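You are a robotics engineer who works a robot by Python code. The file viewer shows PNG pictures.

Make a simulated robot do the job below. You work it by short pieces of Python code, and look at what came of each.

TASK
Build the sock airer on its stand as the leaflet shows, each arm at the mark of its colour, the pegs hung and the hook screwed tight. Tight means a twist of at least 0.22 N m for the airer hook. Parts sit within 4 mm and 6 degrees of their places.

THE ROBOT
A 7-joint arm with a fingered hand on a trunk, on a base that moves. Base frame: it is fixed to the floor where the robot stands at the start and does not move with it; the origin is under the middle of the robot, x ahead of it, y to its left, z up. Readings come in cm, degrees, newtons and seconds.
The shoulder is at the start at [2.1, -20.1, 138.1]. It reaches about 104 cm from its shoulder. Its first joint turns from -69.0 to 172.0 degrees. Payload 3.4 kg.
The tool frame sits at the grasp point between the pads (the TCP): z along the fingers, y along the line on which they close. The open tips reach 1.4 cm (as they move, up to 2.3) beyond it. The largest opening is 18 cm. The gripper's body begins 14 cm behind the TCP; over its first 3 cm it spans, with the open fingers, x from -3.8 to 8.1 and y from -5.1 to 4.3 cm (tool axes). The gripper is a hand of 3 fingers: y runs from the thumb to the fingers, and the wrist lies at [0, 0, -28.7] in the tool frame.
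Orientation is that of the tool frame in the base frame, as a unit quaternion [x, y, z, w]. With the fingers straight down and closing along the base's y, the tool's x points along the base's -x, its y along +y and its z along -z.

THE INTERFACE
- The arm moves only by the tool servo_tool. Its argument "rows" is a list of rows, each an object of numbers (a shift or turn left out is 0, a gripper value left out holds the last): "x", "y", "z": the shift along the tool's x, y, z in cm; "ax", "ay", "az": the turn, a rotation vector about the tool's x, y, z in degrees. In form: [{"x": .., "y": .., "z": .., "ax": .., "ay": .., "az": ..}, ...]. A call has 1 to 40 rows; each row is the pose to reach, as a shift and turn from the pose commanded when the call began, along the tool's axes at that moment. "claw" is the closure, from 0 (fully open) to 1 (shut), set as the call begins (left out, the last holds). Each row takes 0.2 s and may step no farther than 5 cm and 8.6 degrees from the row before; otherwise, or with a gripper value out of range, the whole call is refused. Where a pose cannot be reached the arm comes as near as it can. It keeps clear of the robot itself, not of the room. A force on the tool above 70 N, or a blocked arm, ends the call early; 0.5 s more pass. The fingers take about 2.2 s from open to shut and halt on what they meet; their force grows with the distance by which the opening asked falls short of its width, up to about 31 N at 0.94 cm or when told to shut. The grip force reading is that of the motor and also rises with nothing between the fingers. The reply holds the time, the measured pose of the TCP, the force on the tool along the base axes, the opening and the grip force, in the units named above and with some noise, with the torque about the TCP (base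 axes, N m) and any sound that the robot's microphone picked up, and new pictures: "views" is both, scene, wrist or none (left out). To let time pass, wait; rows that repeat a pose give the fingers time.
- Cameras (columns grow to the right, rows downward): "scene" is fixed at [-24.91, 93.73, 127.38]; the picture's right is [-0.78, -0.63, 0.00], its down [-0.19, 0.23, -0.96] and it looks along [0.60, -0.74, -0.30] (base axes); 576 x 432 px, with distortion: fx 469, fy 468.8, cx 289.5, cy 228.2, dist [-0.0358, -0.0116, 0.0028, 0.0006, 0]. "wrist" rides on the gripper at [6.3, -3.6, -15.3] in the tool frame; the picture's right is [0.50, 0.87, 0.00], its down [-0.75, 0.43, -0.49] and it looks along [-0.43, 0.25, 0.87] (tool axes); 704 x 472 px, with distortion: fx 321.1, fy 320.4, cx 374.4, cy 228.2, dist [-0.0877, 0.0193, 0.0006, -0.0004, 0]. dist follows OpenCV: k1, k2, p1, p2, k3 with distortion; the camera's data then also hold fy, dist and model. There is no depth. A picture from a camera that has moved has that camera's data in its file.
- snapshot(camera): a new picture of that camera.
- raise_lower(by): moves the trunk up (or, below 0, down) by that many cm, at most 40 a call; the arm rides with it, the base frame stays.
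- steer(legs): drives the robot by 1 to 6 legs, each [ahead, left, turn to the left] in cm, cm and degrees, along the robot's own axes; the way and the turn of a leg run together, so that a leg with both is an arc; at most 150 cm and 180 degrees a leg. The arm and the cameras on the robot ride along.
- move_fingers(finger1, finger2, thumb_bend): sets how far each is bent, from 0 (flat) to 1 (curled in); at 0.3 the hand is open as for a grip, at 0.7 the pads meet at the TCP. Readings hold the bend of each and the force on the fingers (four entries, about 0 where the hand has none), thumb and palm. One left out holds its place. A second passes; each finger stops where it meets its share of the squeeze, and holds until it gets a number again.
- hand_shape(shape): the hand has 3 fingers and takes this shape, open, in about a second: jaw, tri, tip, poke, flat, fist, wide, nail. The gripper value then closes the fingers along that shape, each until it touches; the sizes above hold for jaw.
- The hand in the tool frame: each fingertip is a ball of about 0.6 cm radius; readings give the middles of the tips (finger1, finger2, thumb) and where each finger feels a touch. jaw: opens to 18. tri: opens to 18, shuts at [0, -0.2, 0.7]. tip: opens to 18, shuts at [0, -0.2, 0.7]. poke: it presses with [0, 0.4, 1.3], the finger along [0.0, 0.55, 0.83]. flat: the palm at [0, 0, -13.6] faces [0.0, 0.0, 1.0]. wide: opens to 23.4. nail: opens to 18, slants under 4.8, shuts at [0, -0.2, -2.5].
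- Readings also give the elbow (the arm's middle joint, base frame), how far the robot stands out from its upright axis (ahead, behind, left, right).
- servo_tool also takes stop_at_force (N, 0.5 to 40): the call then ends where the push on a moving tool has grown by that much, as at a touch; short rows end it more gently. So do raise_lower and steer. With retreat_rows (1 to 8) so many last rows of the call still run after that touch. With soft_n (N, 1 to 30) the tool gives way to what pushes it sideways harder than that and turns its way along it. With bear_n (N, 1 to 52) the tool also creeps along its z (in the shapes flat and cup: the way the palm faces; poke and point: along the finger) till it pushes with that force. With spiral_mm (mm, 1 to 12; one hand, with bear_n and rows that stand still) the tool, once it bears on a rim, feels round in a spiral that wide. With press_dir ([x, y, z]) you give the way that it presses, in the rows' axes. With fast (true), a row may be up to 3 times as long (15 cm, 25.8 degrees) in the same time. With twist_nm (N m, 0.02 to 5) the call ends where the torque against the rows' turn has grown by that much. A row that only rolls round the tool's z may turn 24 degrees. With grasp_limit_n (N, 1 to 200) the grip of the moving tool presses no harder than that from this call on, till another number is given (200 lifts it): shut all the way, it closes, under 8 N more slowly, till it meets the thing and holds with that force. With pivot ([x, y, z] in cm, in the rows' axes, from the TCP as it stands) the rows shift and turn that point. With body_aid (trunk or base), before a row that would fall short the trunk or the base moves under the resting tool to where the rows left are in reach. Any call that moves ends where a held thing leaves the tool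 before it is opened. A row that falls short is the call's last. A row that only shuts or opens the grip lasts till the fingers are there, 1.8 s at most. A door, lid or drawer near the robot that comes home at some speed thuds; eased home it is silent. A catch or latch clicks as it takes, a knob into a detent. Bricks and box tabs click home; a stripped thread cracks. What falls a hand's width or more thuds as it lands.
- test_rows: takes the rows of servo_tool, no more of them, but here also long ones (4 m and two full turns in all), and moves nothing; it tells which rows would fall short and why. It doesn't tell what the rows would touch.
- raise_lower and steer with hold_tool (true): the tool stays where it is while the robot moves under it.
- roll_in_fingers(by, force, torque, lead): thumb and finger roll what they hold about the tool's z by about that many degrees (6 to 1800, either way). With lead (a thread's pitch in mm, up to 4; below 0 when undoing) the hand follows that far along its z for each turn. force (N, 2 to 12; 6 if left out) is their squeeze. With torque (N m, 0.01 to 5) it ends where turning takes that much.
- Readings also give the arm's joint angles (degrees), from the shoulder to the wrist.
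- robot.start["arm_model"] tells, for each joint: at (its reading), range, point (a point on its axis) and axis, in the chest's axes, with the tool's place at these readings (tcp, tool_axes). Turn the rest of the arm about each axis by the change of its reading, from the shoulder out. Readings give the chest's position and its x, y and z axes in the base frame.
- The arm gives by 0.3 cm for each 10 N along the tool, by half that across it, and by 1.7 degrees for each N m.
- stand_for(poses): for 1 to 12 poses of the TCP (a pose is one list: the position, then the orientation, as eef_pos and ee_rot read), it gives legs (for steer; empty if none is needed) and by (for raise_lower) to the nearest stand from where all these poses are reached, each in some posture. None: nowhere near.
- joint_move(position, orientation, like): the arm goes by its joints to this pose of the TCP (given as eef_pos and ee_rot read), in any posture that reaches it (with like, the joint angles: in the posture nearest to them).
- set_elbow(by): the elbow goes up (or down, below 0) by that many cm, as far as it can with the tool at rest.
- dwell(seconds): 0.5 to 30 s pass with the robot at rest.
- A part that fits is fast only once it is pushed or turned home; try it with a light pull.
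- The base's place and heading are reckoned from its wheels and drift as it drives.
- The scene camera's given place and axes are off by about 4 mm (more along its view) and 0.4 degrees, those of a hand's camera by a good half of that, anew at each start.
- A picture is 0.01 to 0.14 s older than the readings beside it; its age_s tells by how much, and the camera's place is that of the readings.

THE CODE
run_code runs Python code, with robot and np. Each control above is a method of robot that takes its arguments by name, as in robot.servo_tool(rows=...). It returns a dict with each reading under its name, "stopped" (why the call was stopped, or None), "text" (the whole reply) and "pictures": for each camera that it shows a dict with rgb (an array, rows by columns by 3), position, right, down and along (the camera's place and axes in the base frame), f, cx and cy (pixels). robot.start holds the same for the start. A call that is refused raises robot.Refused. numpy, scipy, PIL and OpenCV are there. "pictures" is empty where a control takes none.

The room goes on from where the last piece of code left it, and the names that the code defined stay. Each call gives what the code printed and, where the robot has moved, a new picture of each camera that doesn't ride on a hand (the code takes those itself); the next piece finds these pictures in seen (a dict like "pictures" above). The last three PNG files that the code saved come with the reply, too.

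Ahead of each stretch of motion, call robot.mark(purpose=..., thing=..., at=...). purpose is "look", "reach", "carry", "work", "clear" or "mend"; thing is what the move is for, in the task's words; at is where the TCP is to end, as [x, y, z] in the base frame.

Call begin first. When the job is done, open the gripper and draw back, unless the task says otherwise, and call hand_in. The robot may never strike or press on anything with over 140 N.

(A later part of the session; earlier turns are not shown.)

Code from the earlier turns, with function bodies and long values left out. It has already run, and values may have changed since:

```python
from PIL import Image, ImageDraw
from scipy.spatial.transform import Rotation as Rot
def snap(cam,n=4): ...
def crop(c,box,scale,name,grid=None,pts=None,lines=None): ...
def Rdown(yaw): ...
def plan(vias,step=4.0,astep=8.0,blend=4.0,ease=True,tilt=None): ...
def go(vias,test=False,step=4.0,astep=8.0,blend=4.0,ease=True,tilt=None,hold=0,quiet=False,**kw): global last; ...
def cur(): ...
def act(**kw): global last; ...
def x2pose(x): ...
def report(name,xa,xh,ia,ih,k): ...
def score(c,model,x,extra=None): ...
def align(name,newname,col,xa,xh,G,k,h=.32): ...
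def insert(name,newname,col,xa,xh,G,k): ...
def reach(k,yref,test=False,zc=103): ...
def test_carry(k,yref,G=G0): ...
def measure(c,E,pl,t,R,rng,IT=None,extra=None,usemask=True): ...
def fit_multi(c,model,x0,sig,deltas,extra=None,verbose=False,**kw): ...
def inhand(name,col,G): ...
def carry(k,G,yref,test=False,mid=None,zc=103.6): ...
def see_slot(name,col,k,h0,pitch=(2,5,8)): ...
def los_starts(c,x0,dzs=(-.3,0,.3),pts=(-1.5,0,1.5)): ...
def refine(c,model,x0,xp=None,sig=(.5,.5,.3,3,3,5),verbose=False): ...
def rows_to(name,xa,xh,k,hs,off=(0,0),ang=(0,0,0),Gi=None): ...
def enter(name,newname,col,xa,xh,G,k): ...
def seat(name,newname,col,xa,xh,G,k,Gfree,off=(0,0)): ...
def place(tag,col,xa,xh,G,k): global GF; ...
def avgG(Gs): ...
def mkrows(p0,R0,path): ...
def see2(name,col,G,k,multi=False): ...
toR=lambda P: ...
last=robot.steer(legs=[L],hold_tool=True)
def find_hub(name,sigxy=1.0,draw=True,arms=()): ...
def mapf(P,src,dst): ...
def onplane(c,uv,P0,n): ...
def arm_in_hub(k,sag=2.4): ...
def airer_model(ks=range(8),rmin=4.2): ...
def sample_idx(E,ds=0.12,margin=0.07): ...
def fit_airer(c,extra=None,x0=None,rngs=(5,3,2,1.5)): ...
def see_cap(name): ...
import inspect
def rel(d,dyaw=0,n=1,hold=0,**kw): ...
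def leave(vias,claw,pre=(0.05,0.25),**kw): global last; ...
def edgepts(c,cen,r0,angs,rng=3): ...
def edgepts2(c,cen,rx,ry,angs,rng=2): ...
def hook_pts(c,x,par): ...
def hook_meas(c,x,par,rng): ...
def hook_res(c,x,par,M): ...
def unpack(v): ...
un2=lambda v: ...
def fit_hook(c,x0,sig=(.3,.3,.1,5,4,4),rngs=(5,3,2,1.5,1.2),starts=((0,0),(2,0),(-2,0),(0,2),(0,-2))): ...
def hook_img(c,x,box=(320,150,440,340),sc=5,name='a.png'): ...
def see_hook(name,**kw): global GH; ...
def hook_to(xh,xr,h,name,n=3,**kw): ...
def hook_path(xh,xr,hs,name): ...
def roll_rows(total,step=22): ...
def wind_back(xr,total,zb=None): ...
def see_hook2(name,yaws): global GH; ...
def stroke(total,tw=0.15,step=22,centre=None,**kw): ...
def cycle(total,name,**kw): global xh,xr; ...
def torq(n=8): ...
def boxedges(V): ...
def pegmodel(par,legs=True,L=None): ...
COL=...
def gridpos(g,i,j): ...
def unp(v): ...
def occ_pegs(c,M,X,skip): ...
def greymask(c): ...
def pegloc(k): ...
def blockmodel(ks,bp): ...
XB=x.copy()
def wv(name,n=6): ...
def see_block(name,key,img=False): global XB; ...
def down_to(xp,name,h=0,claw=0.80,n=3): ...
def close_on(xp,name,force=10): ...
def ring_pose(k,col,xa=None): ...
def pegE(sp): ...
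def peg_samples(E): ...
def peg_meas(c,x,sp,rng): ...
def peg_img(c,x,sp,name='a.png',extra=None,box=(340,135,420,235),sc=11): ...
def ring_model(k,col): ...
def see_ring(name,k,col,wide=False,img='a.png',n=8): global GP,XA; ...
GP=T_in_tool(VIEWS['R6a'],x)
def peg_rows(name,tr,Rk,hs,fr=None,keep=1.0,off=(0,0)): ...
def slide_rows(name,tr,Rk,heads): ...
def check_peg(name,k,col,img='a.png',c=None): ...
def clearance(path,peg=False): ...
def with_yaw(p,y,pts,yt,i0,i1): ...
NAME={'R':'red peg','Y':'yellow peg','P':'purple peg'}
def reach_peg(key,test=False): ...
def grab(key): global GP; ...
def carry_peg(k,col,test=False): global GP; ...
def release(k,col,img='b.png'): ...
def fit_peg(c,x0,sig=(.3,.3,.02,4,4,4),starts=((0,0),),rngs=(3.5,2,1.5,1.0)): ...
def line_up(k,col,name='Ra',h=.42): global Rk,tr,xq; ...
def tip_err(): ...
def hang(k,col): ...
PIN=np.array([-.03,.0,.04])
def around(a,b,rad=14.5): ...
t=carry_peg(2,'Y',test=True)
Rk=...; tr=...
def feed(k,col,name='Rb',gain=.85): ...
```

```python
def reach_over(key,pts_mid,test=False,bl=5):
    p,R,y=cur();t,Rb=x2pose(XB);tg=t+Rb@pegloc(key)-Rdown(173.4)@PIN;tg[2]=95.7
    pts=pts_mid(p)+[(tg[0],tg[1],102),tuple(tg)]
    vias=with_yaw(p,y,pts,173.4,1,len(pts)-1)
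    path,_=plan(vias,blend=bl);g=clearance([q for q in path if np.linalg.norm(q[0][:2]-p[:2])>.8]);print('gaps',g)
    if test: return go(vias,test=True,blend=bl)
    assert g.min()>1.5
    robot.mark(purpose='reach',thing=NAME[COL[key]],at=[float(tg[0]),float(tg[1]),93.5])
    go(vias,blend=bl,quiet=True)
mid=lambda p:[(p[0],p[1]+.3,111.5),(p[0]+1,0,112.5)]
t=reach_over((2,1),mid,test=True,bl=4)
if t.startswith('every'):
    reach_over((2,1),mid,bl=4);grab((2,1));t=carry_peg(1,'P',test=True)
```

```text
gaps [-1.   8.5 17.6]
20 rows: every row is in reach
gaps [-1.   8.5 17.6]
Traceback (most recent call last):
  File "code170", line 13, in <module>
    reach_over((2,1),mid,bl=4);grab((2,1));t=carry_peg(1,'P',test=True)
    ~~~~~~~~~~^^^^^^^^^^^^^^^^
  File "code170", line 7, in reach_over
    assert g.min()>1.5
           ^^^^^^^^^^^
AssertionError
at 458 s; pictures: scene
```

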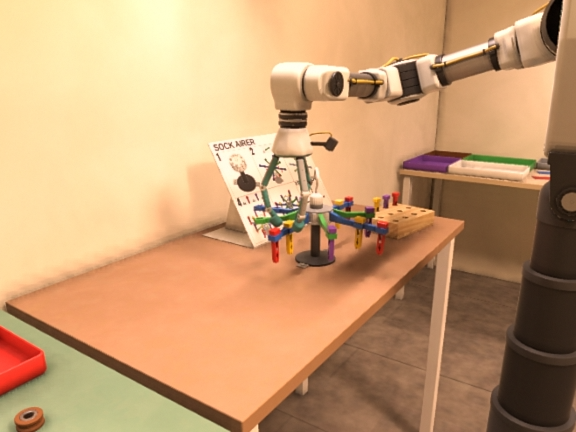

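```python
src=inspect.getsource(clearance).replace("np.hypot(np.maximum(d-rs-2.3,-9),np.maximum(Z-107.9,0)).min() if d-rs[Z<=107.9].max(initial=0)>2.3 else -1","np.hypot(np.maximum(d-rs-2.3,0),np.maximum(Z-107.9,0)).min()")
exec(src)
t=reach_over((2,1),mid,test=True,bl=4)
if t.startswith('every'):
    reach_over((2,1),mid,bl=4);grab((2,1));t=carry_peg(1,'P',test=True)
```

```text
gaps [ 2.5  8.5 17.6]
20 rows: every row is in reach
gaps [ 2.5  8.5 17.6]
Ga block [ 35.219 -32.154  93.317  83.279   0.092   0.002] 920 0.12 | peg in tool [-0.57   0.167  2.104] yaw in tool 89.7
Gb block [ 35.248 -32.217  93.401  83.382   0.099  -0.027] 934 0.12 | peg in tool [-0.004 -0.061 -0.002] yaw in tool 90.2
Gc block [ 35.234 -32.216  93.409  83.377   0.095  -0.047] 824 0.12 | peg in tool [ 0.018 -0.047  0.003] yaw in tool 90.2
touch [[0.71, 0.74, 0.68], [-0.91, 0.63, 0.68], [0.01, -0.56, 0.7]] [6.4, 6.2, 0.1, 0.0, 7.0, 0.0] [-0.7, 0.2, -0.7]
gaps [ 4.5  1.5 10.8] tilt [-2.  -0.7 -0. ]
20 rows: every row is in reach
at 465 s; pictures: scene, a.png
```

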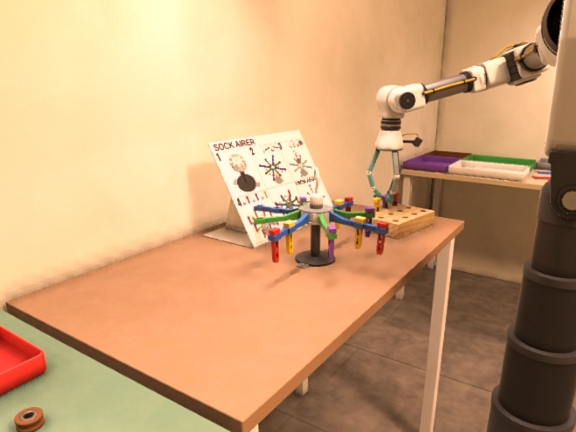

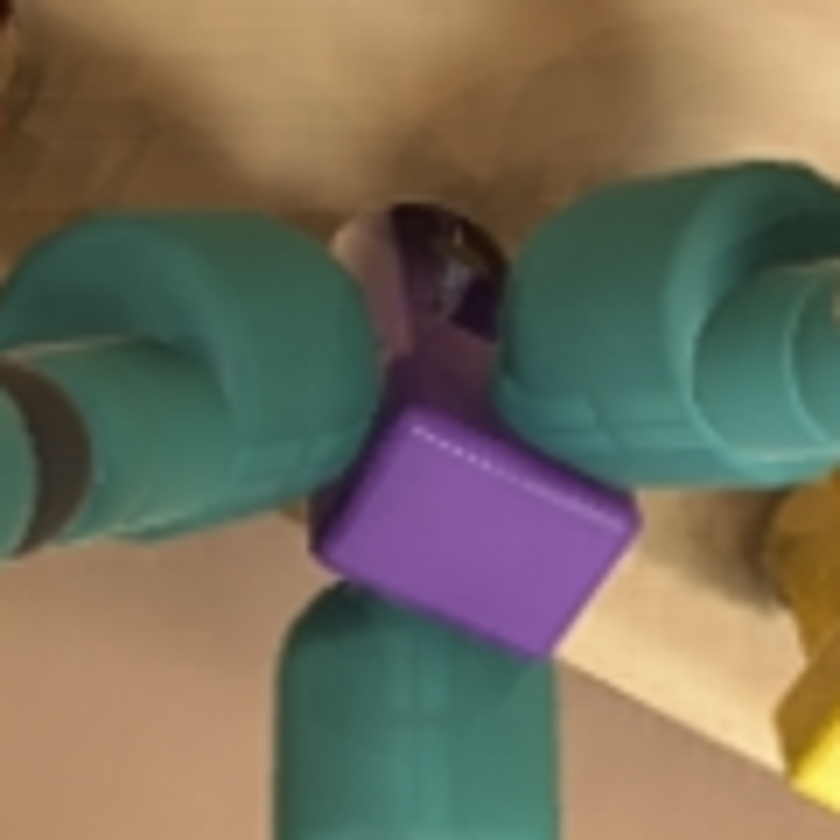

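```python
carry_peg(1,'P');xq,tr,Rk=see_ring('Ra',1,'P',wide=True)
```

```text
gaps [ 4.5  1.5 10.8] tilt [-2.  -0.7 -0. ]
stopped: None | eef_pos: [47.17, 14.96, 104.6] | ee_rot: [0.346, 0.938, 0.013, 0.009] | wrist_force: [1.1, 0.5, 0.4] | wrist_torque: [0.03, -0.02, 0.03] | opening: 1.53 | grip_force: 6.9 | finger forces: [6.5, 6.1, 0.0, 0.0, 4.2, 0.0] | fingertips: [[1.05, 0.77, 0.79], [-1.3, 0.76, 0.57], [0.04, -0.96, 0.68]] | joint angles: [79.0, 11.0, -81.2, 82.1, 76.8, -93.7, 30.0]
Ra peg score 65 in tool [-0.165  0.707  0.005] lean [-1.   5.4] | airer [38.227  4.651 97.789  4.589] 1075 0.22 arm 214 0.09 ring-vs-airer [ 0.01  0.01 -0.  ]
   tip in ring [ 0.218 -0.254  0.961] head [ 0.417 -0.348  8.407] yaw,pitch,roll [1.2 1.5 0.8]
at 469 s; pictures: scene, a.png
```

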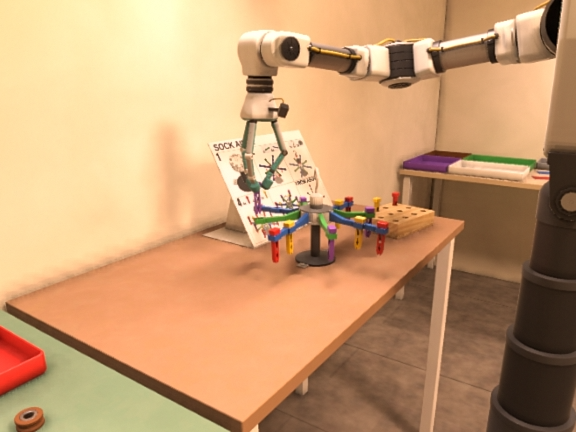

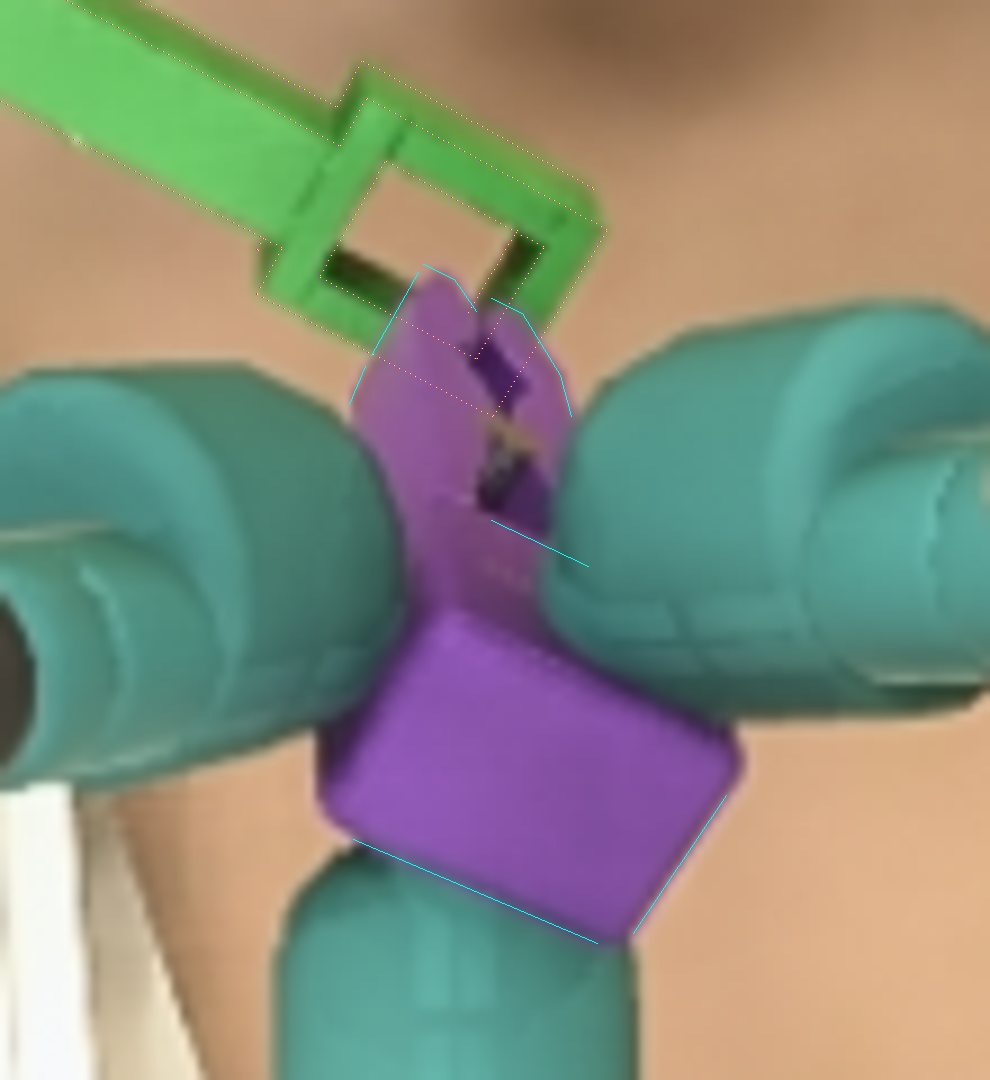

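```python
hang(1,'P')
```

```text
Rb peg score 61 in tool [-0.167  0.707  0.004] lean [-1.   5.4] | airer [38.432  4.746 97.741  4.572] 1084 0.26 arm 208 0.13 ring-vs-airer [0.01 0.01 0.  ]
   tip in ring [ 0.076 -0.005  0.511] head [ 0.123 -0.064  7.96 ] yaw,pitch,roll [0.4 0.4 0.5]
stopped: None | eef_pos: [46.55, 14.69, 97.7] | ee_rot: [0.354, 0.935, 0.019, 0.015] | wrist_force: [-1.2, -0.3, 1.4] | wrist_torque: [0.0, 0.03, 0.01] | opening: 1.46 | grip_force: 10.2 | finger forces: [8.3, 7.8, 0.1, 0.1, 6.9, 0.0] | fingertips: [[1.05, 0.77, 0.79], [-1.31, 0.77, 0.6], [-0.02, -0.84, 0.66]] | joint angles: [73.3, 11.8, -84.0, 82.6, 71.0, -88.4, 31.2]
[[0.69, 0.68, 0.68], [-0.88, 0.75, 0.61], [0.12, -0.67, 0.83]]
at 474 s; pictures: scene, b.png, a.png
```

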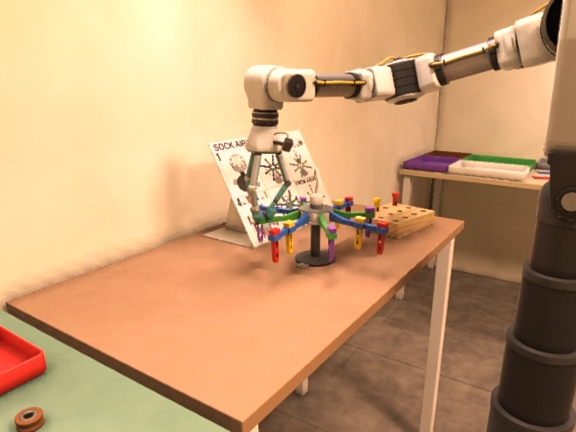

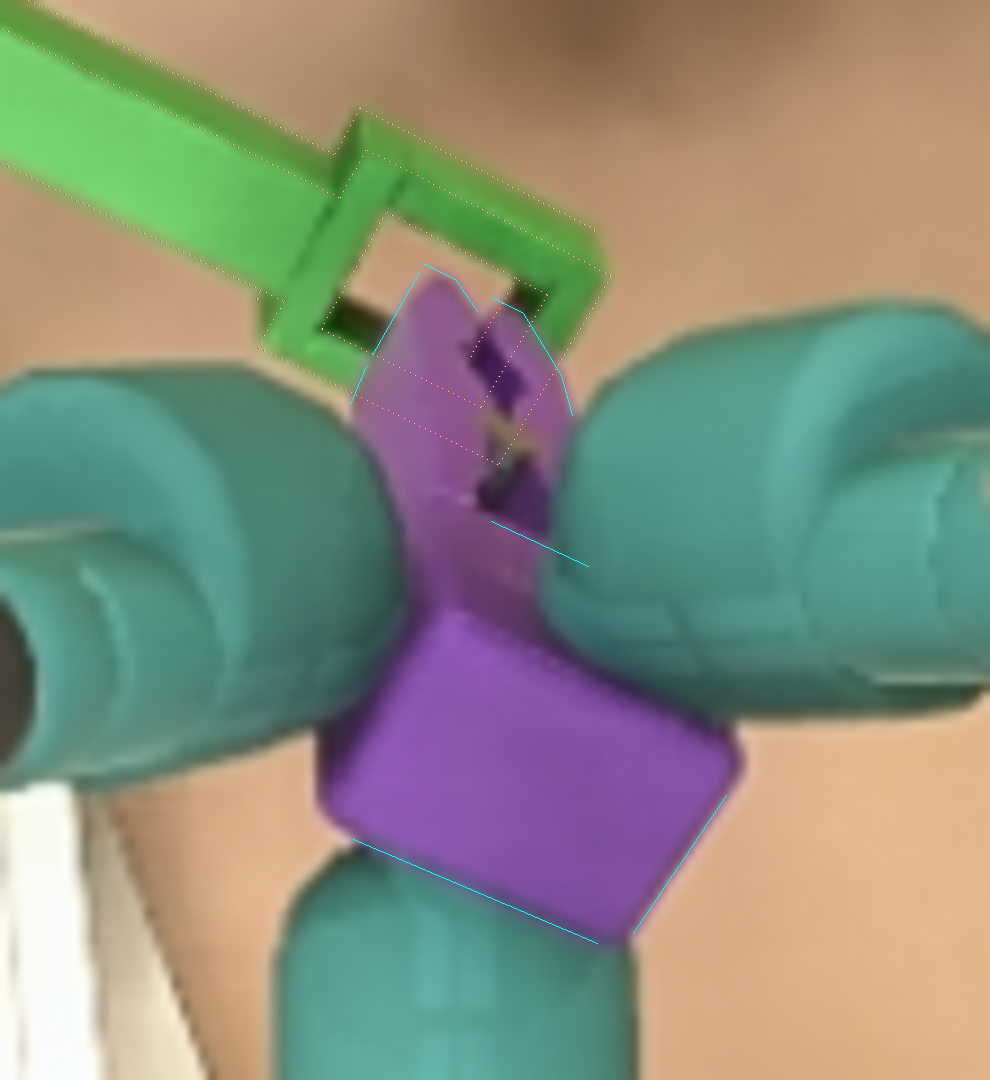

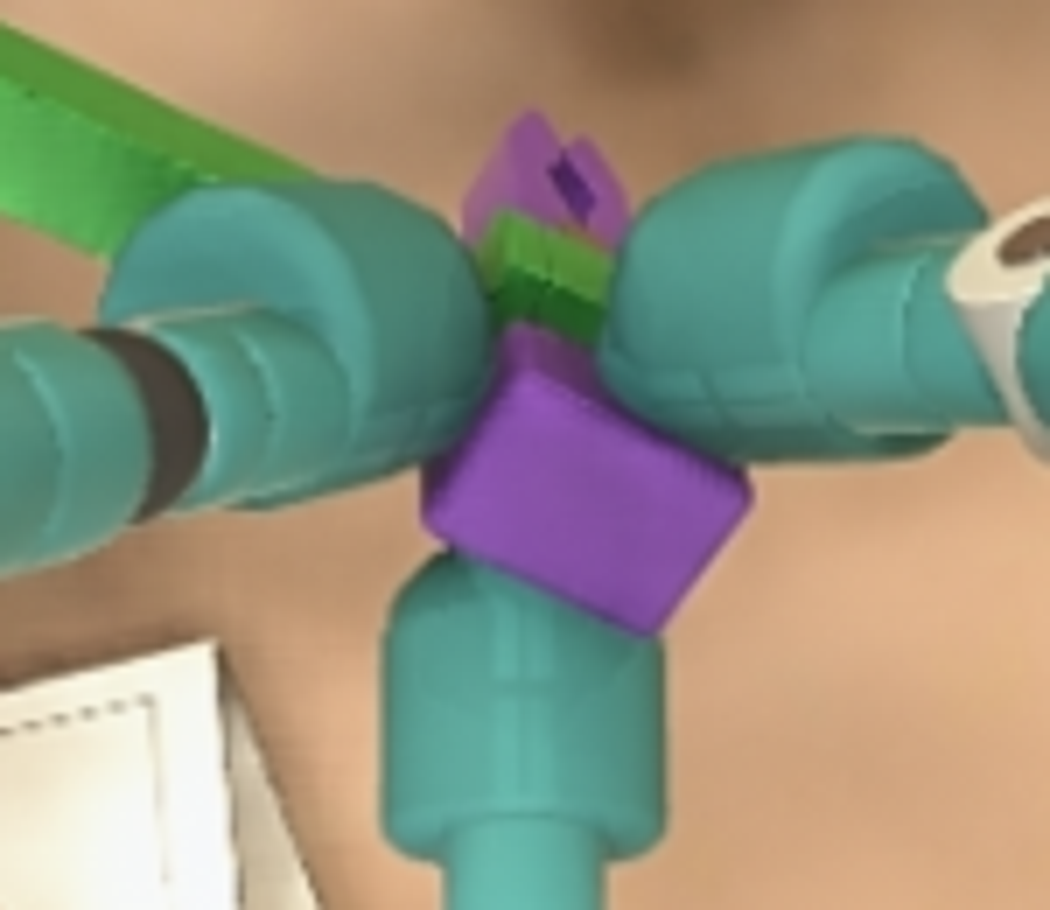

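```python
release(1,'P')
t=reach_peg((2,0),test=True)
reach_peg((2,0));grab((2,0));t=carry_peg(0,'R',test=True)
if t.startswith('every'):
    carry_peg(0,'R');xq,tr,Rk=see_ring('Ra',0,'R',wide=True)
```

```text
Re head in ring [ 0.019 -0.014  1.095] yaw,pitch,roll [ 0.6 -0.  -0.5] 120 0.19
gaps [2.8 4.1 9.2]
19 rows: every row is in reach
gaps [2.8 4.1 9.2]
Ga block [ 35.182 -32.117  93.423  83.279  -0.025  -0.039] 944 0.1 | peg in tool [ 0.15  -0.108  2.232] yaw in tool 90.2
Gb block [ 35.187 -32.218  93.275  83.336   0.051  -0.018] 884 0.1 | peg in tool [-0.083  0.057  0.005] yaw in tool 90.2
Gc block [ 35.186 -32.215  93.28   83.328   0.05    0.01 ] 732 0.08 | peg in tool [-0.099  0.067 -0.008] yaw in tool 90.2
touch [[0.89, 0.71, 0.67], [-0.79, 0.63, 0.71], [0.02, -0.54, 0.61]] [7.4, 8.1, 0.1, 0.0, 8.0, 0.0] [-0.1, -0.4, -0.5]
gaps [7.4 1.5 8.2] tilt [-2.1 -0.7 -0. ]
19 rows: every row is in reach
gaps [7.4 1.5 8.2] tilt [-2.1 -0.7 -0. ]
stopped: None | eef_pos: [55.32, 5.96, 104.86] | ee_rot: [0.679, 0.734, 0.009, 0.018] | wrist_force: [0.4, 0.0, 0.2] | wrist_torque: [0.0, -0.02, -0.01] | opening: 1.31 | grip_force: 6.9 | finger forces: [7.3, 8.0, 0.0, 0.0, 3.7, 0.0] | fingertips: [[1.18, 0.75, 0.74], [-1.21, 0.69, 0.74], [0.01, -0.96, 0.63]] | joint angles: [79.7, 15.9, -79.9, 72.9, 75.8, -93.4, 61.1]
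Ra peg score 50 in tool [-0.113  0.662 -0.006] lean [-2.5  2.5] | airer [38.27   4.71  97.718  4.42 ] 1039 0.24 arm 371 0.11 ring-vs-airer [-0.    0.02  0.03]
   tip in ring [0.723 0.035 1.352] head [ 0.456 -0.229  8.793] yaw,pitch,roll [-0.2 -2.   2. ]
at 487 s; pictures: scene, b.png, a.png
```

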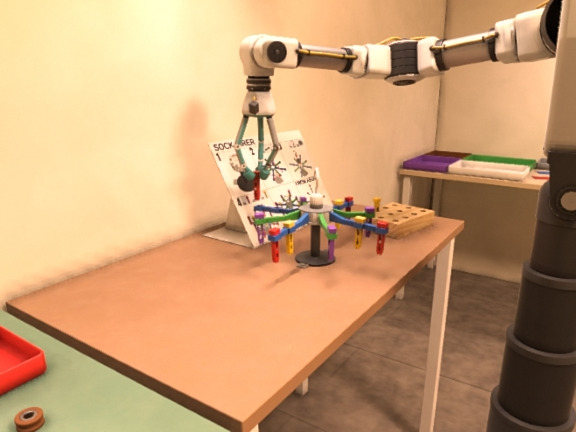

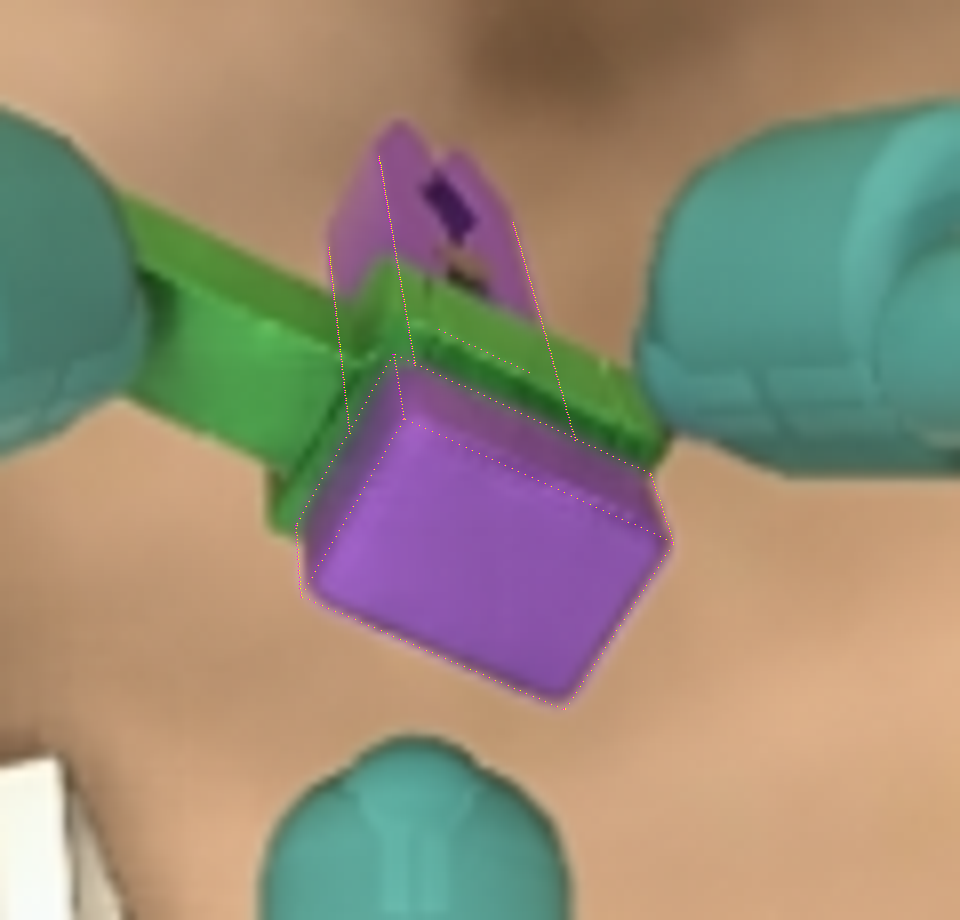

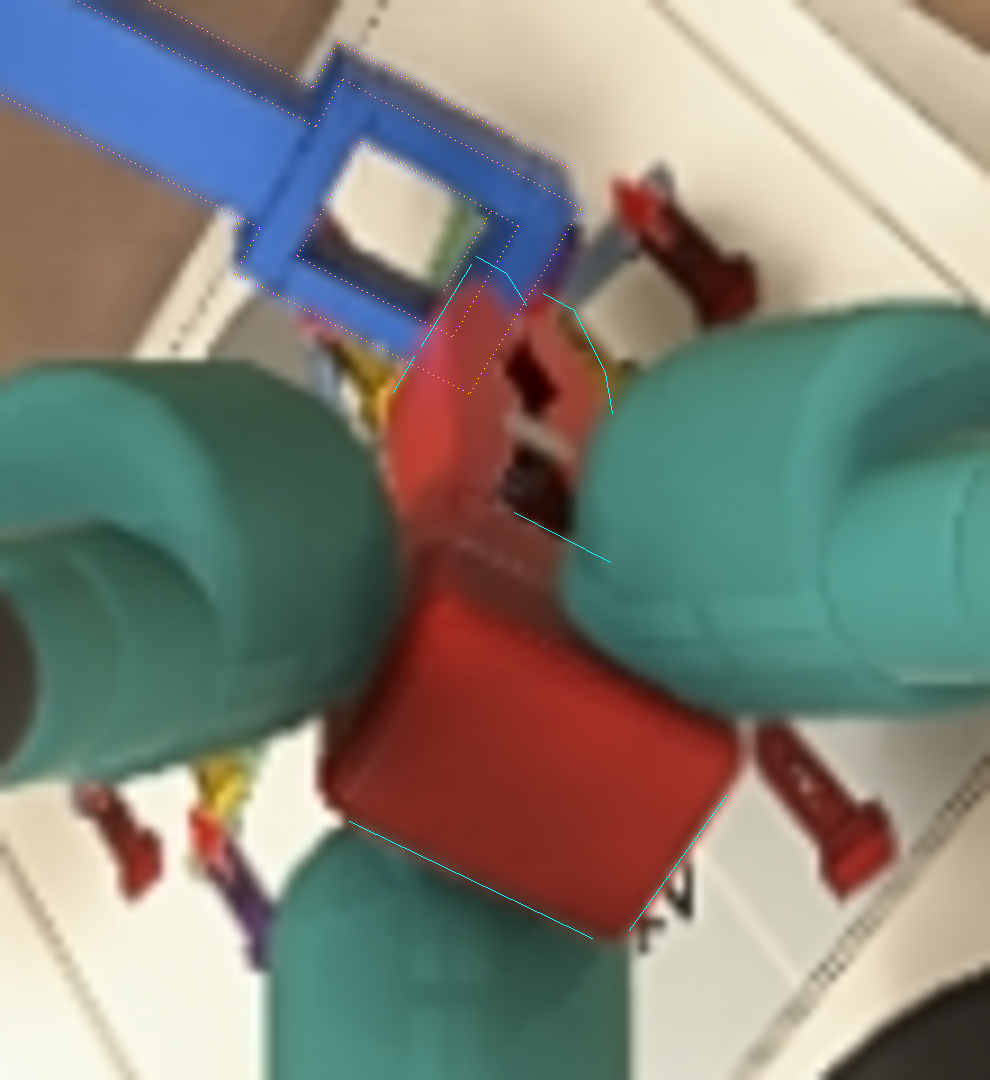

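```python
t_,R_=GP;GP=(t_,Rot.from_rotvec(np.radians([.6,-.9,0])).as_matrix()@R_);print(np.degrees(GP[1][:2,2]))
line_up(0,'R')
```

```text
[-1.594  3.135]
Rb peg score 53 in tool [-0.099  0.667 -0.007] lean [-1.1  2.7] | airer [38.233  4.71  97.7    4.386] 996 0.24 arm 356 0.11 ring-vs-airer [-0.    0.02  0.03]
   tip in ring [ 0.086 -0.025  0.44 ] head [-0.025 -0.022  7.889] yaw,pitch,roll [ 0.4 -0.8 -0. ]
at 488 s; pictures: scene, b.png
```

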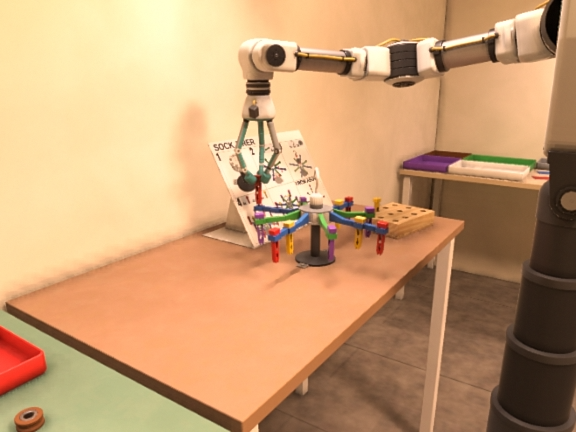

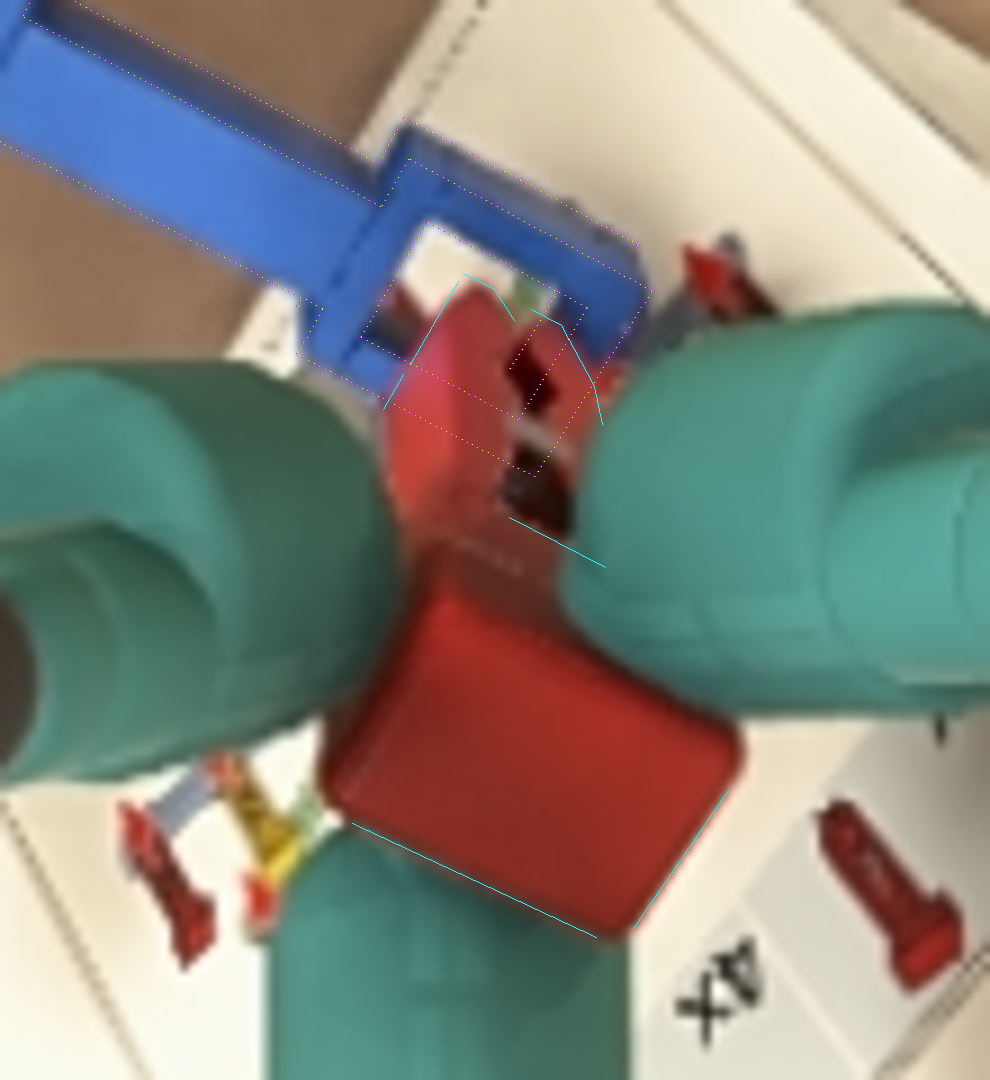

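```python
feed(0,'R');c=wv('Rc');crop(c,(300,140,450,270),7,'a.png');print(last['touch'])
```

```text
stopped: None | eef_pos: [54.54, 6.03, 97.7] | ee_rot: [0.679, 0.734, 0.001, 0.015] | wrist_force: [0.3, 0.3, 1.6] | wrist_torque: [-0.02, 0.01, 0.0] | opening: 1.31 | grip_force: 7.1 | finger forces: [7.9, 8.7, 0.1, 0.0, 4.6, 0.0] | fingertips: [[1.3, 0.86, 0.55], [-1.04, 0.66, 0.65], [0.01, -0.96, 0.63]] | joint angles: [75.0, 14.7, -82.9, 70.3, 73.3, -88.5, 60.5]
[[0.8, 0.83, 0.71], [-0.83, 0.71, 0.65], [0.05, -0.72, 0.93]]
at 492 s; pictures: scene, a.png
```

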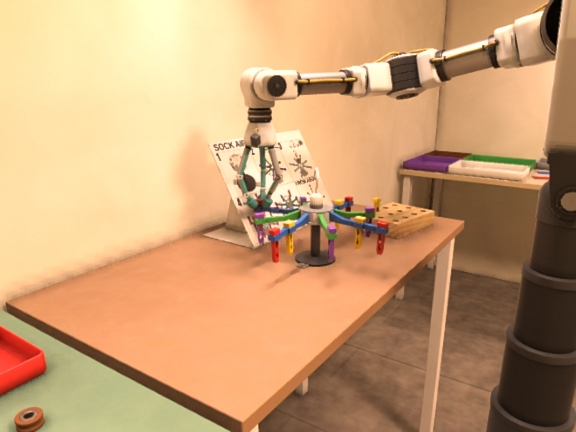

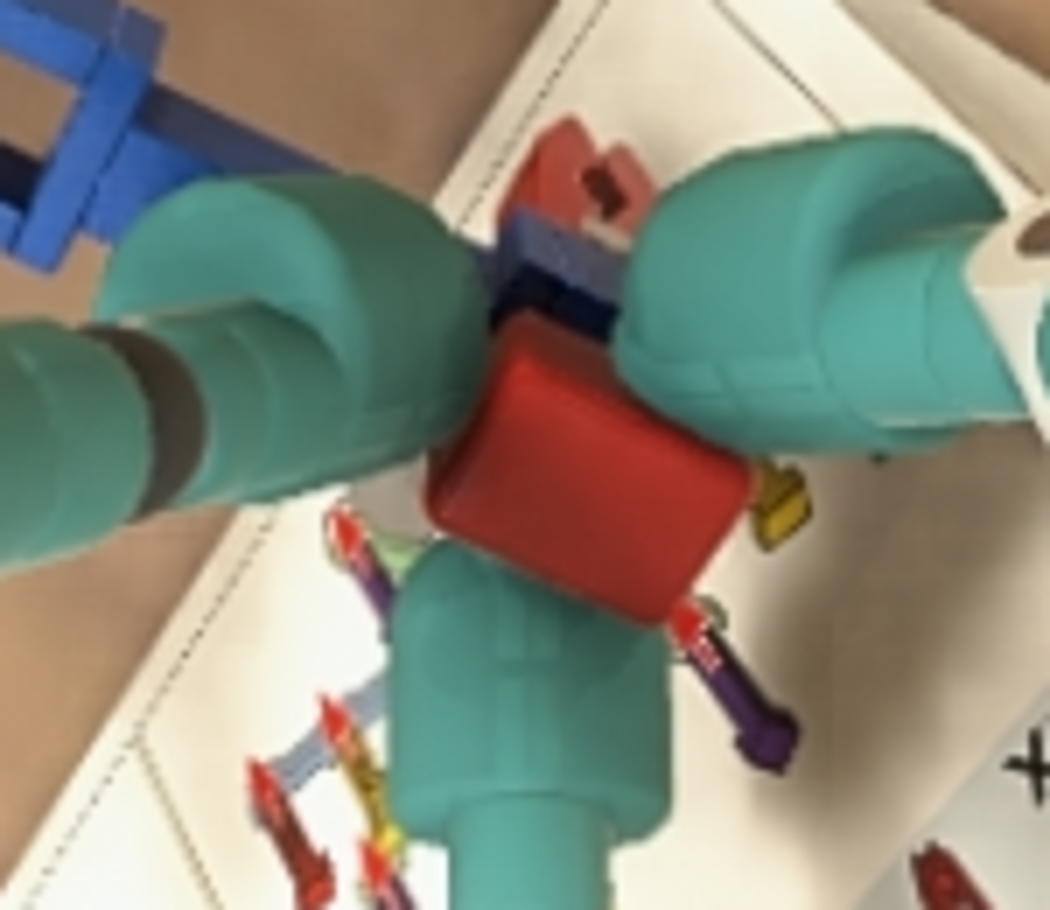

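```python
release(0,'R')
reach_peg((2,2));grab((2,2));t=carry_peg(0,'Y',test=True)
if t.startswith('every'):
    carry_peg(0,'Y');xq,tr,Rk=see_ring('Ra',0,'Y',wide=True)
```

```text
Re head in ring [ 0.094 -0.05   0.893] yaw,pitch,roll [ 1.5  0.2 -0.2] 108 0.19
gaps [4.9 2.2 6.5]
Ga block [ 35.189 -32.303  93.227  83.314   0.067   0.071] 723 0.09 | peg in tool [0.078 0.106 1.889] yaw in tool 90.3
Gb block [ 35.387 -32.167  93.29   83.311  -0.029  -0.058] 729 0.1 | peg in tool [ 0.029 -0.033  0.304] yaw in tool 89.8
Gc block [ 35.194 -32.25   93.253  83.387   0.015   0.083] 612 0.07 | peg in tool [-0.059  0.081  0.099] yaw in tool 89.8
touch [[0.77, 0.73, 0.67], [-0.85, 0.69, 0.7], [0.02, -1.0, 0.6]] [7.2, 7.2, 0.0, 0.1, 7.6, 0.1] [-0.3, -0.4, 0.3]
gaps [ 5.3  1.7 11. ] tilt [ 0.  -0.7  0. ]
16 rows: every row is in reach
gaps [ 5.3  1.7 11. ] tilt [ 0.  -0.7  0. ]
stopped: None | eef_pos: [49.95, 5.95, 104.93] | ee_rot: [0.678, 0.735, -0.004, 0.006] | wrist_force: [-0.1, 0.0, -0.3] | wrist_torque: [-0.01, 0.01, 0.02] | opening: 1.78 | grip_force: 9.9 | finger forces: [9.6, 9.6, 0.1, 0.0, 6.2, 0.0] | fingertips: [[1.19, 0.72, 0.64], [-1.27, 0.64, 0.67], [0.02, -1.34, 0.6]] | joint angles: [80.1, 20.4, -81.4, 85.6, 79.6, -95.0, 69.3]
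Ra peg score 52 in tool [-0.137  0.392  0.098] lean [-1.5  3.8] | airer [38.116  4.611 97.793  4.562] 904 0.22 arm 177 0.11 ring-vs-airer [-0. -0.  0.]
   tip in ring [0.041 0.222 1.237] head [0.187 0.124 8.685] yaw,pitch,roll [-1.6  1.1  0.7]
at 503 s; pictures: scene, b.png, a.png
```

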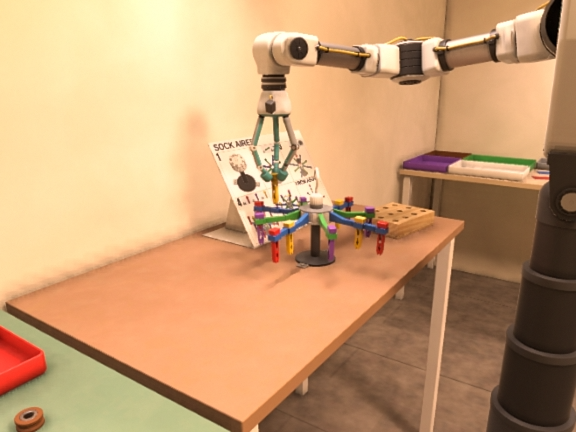

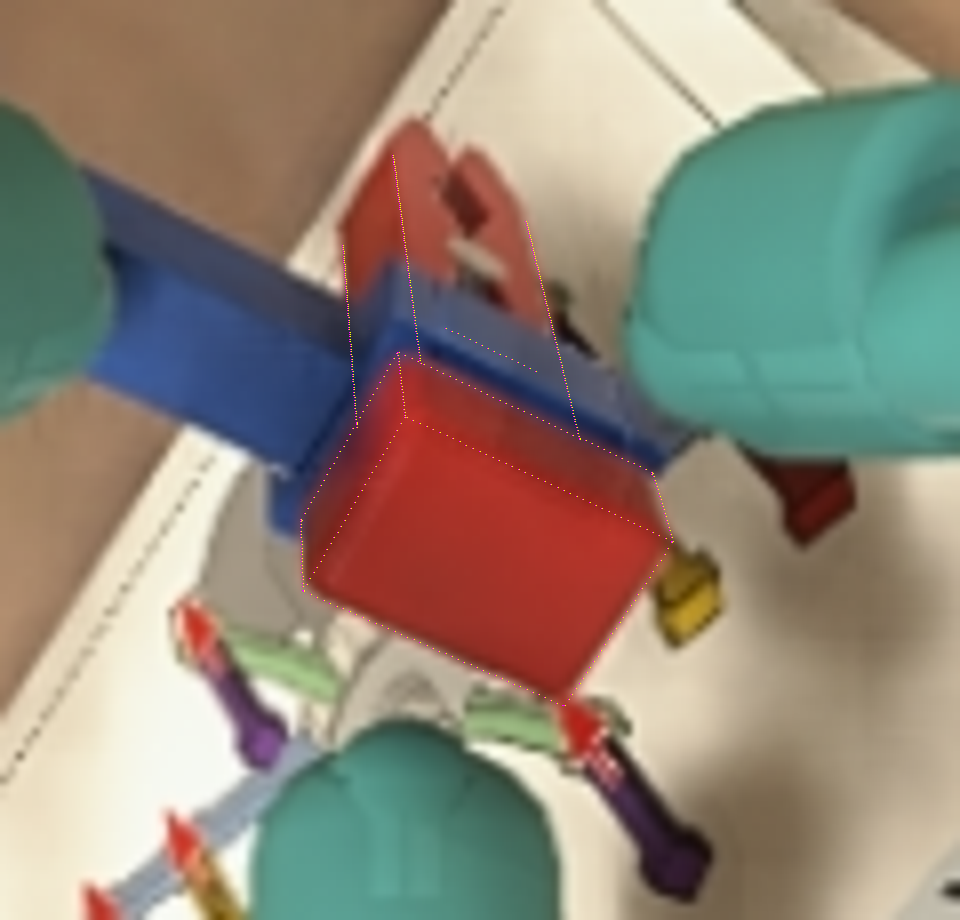

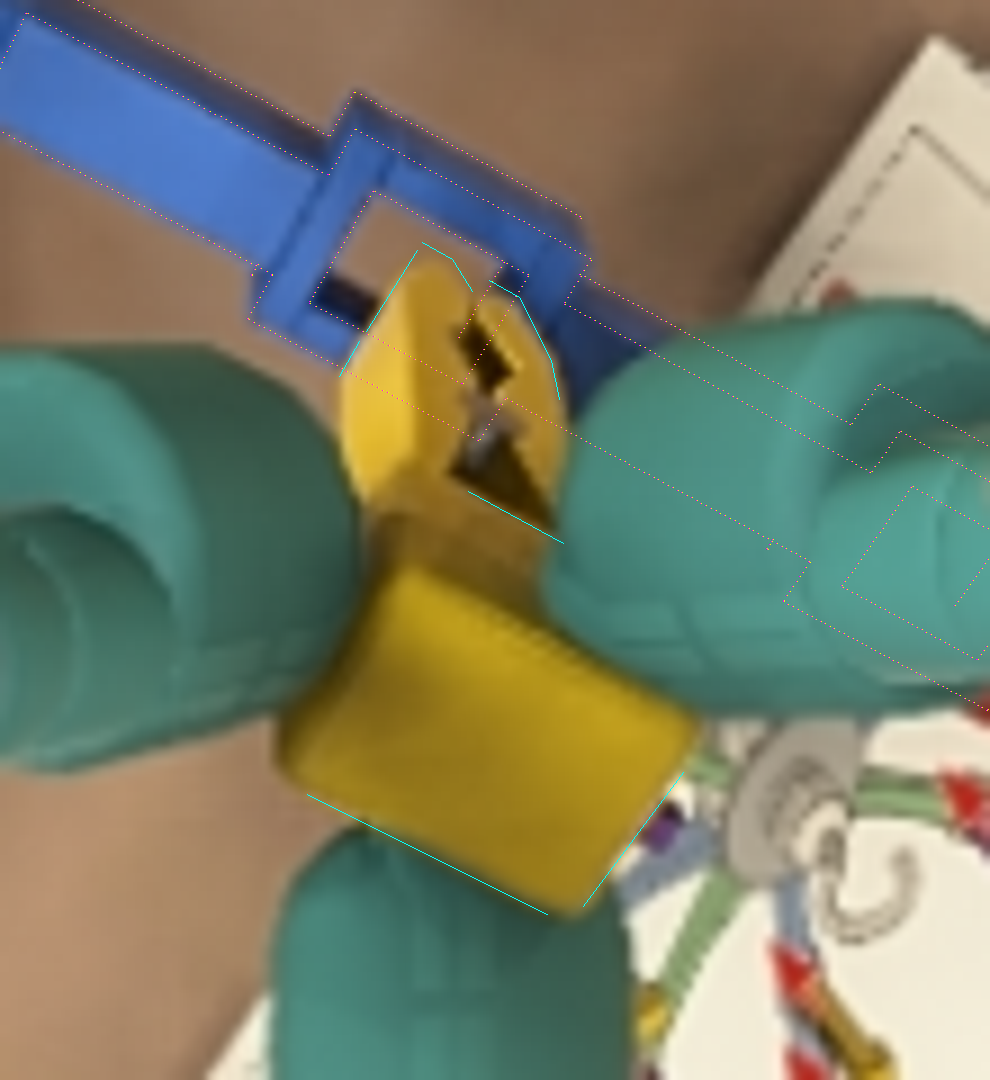

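```python
hang(0,'Y')
```

```text
Rb peg score 46 in tool [-0.141  0.396  0.098] lean [-1.9  3.8] | airer [38.265  4.707 97.683  4.64 ] 869 0.21 arm 170 0.11 ring-vs-airer [-0.   -0.    0.01]
   tip in ring [-0.055  0.06   0.39 ] head [ 0.066 -0.036  7.838] yaw,pitch,roll [-1.5  0.9  0.7]
stopped: None | eef_pos: [49.41, 5.66, 97.77] | ee_rot: [0.673, 0.739, -0.004, 0.012] | wrist_force: [0.2, -0.1, -0.1] | wrist_torque: [-0.01, 0.01, -0.03] | opening: 1.59 | grip_force: 10.0 | finger forces: [10.0, 10.2, 0.1, 0.1, 4.9, 0.0] | fingertips: [[1.19, 0.72, 0.64], [-1.27, 0.64, 0.67], [-0.07, -1.31, 0.68]] | joint angles: [74.5, 20.0, -84.1, 84.2, 74.2, -90.0, 68.2]
[[0.74, 0.7, 0.76], [-0.81, 0.77, 0.66], [-0.01, -0.9, 0.65]]
at 508 s; pictures: scene, b.png, a.png
```

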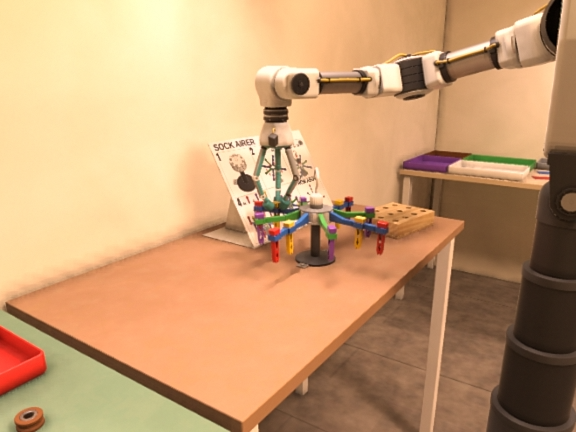

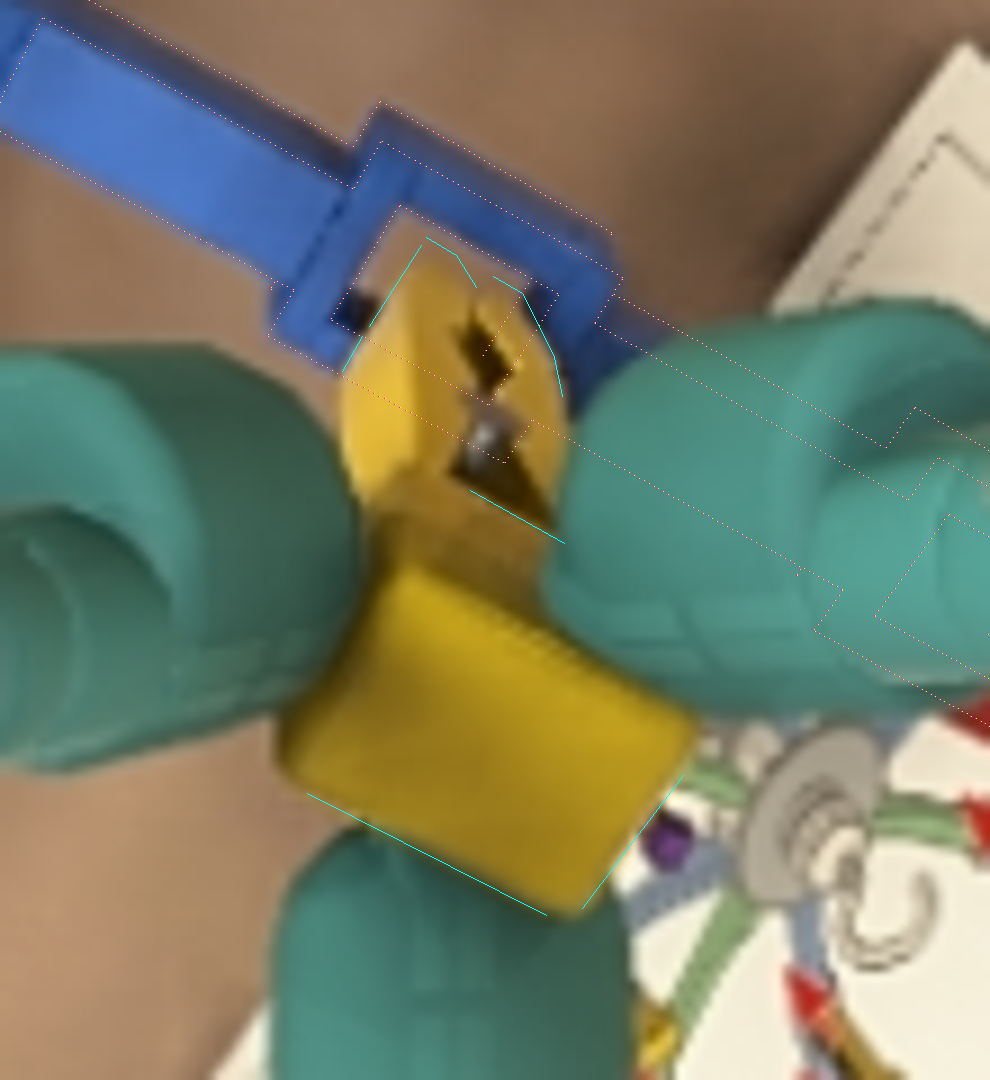

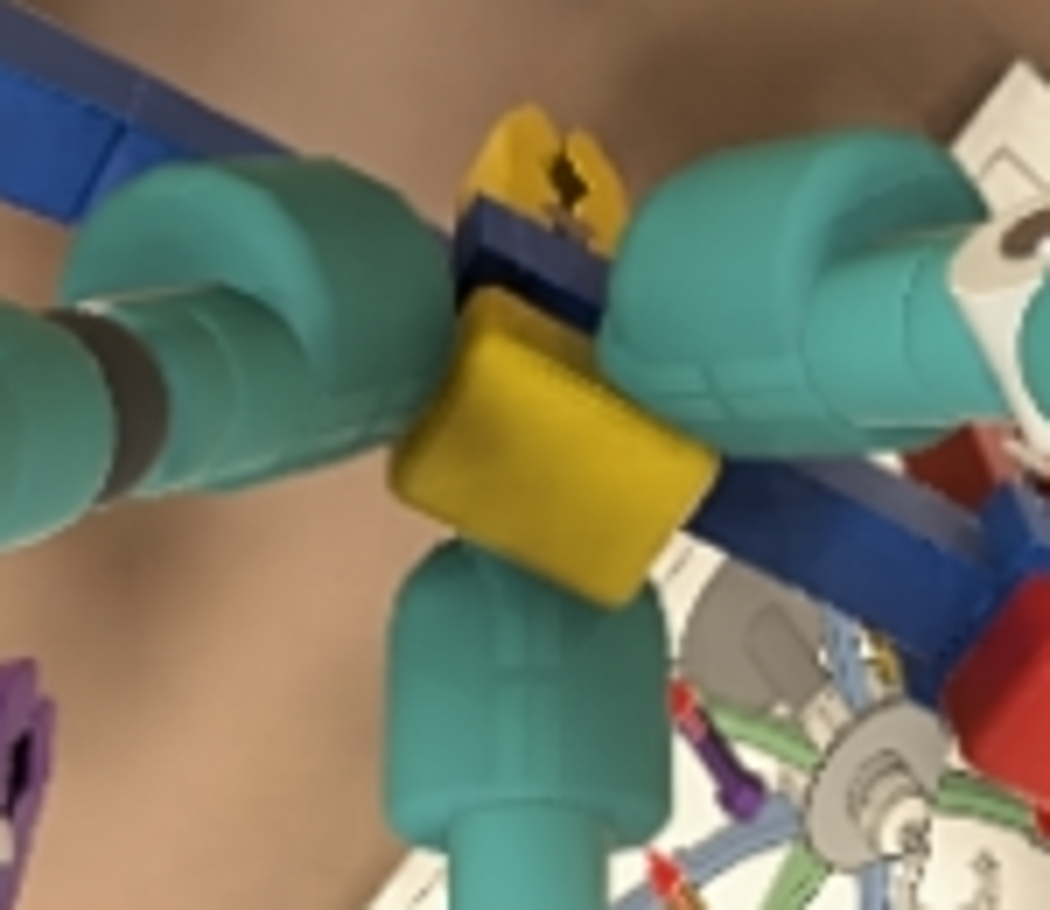

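```python
release(0,'Y')
p,R,y=cur()
fin=(31,17,118,y+5)
print(go([(p[0]+.4,p[1],113,y),fin],test=True))
robot.mark(purpose='clear',thing='sock airer',at=list(map(float,fin[:3])))
go([(p[0]+.4,p[1],111,y),(p[0]-2,p[1]+2.5,114.5,y)],blend=3,quiet=True)
go([fin],claw=0.0,hold=3)
c=wv('F1',10)
Image.fromarray(c['rgb']).resize((1408,944),Image.BICUBIC).save('a.png')
s=snap('scene',16);crop(s,(240,160,410,275),8,'c.png');
```

```text
Re head in ring [0.002 0.087 1.198] yaw,pitch,roll [ 0.3  0.2 -0.3] 149 0.27
11 rows: every row is in reach
every row is in reach
stopped: None | eef_pos: [30.96, 16.98, 118.08] | ee_rot: [0.642, 0.767, 0.0, 0.002] | wrist_force: [-0.4, 0.0, 1.0] | wrist_torque: [0.0, -0.01, -0.01] | opening: 17.89 | grip_force: 0.1 | finger forces: [0.0, 0.0, 0.0, 0.1, 0.0, 0.1] | fingertips: [[8.47, 4.77, 0.75], [-8.37, 4.73, 0.71], [-0.02, -9.7, 0.65]] | joint angles: [94.2, 12.1, -80.8, 107.3, 96.7, -98.7, 95.7]
at 514 s; pictures: scene, b.png, a.png, c.png
```

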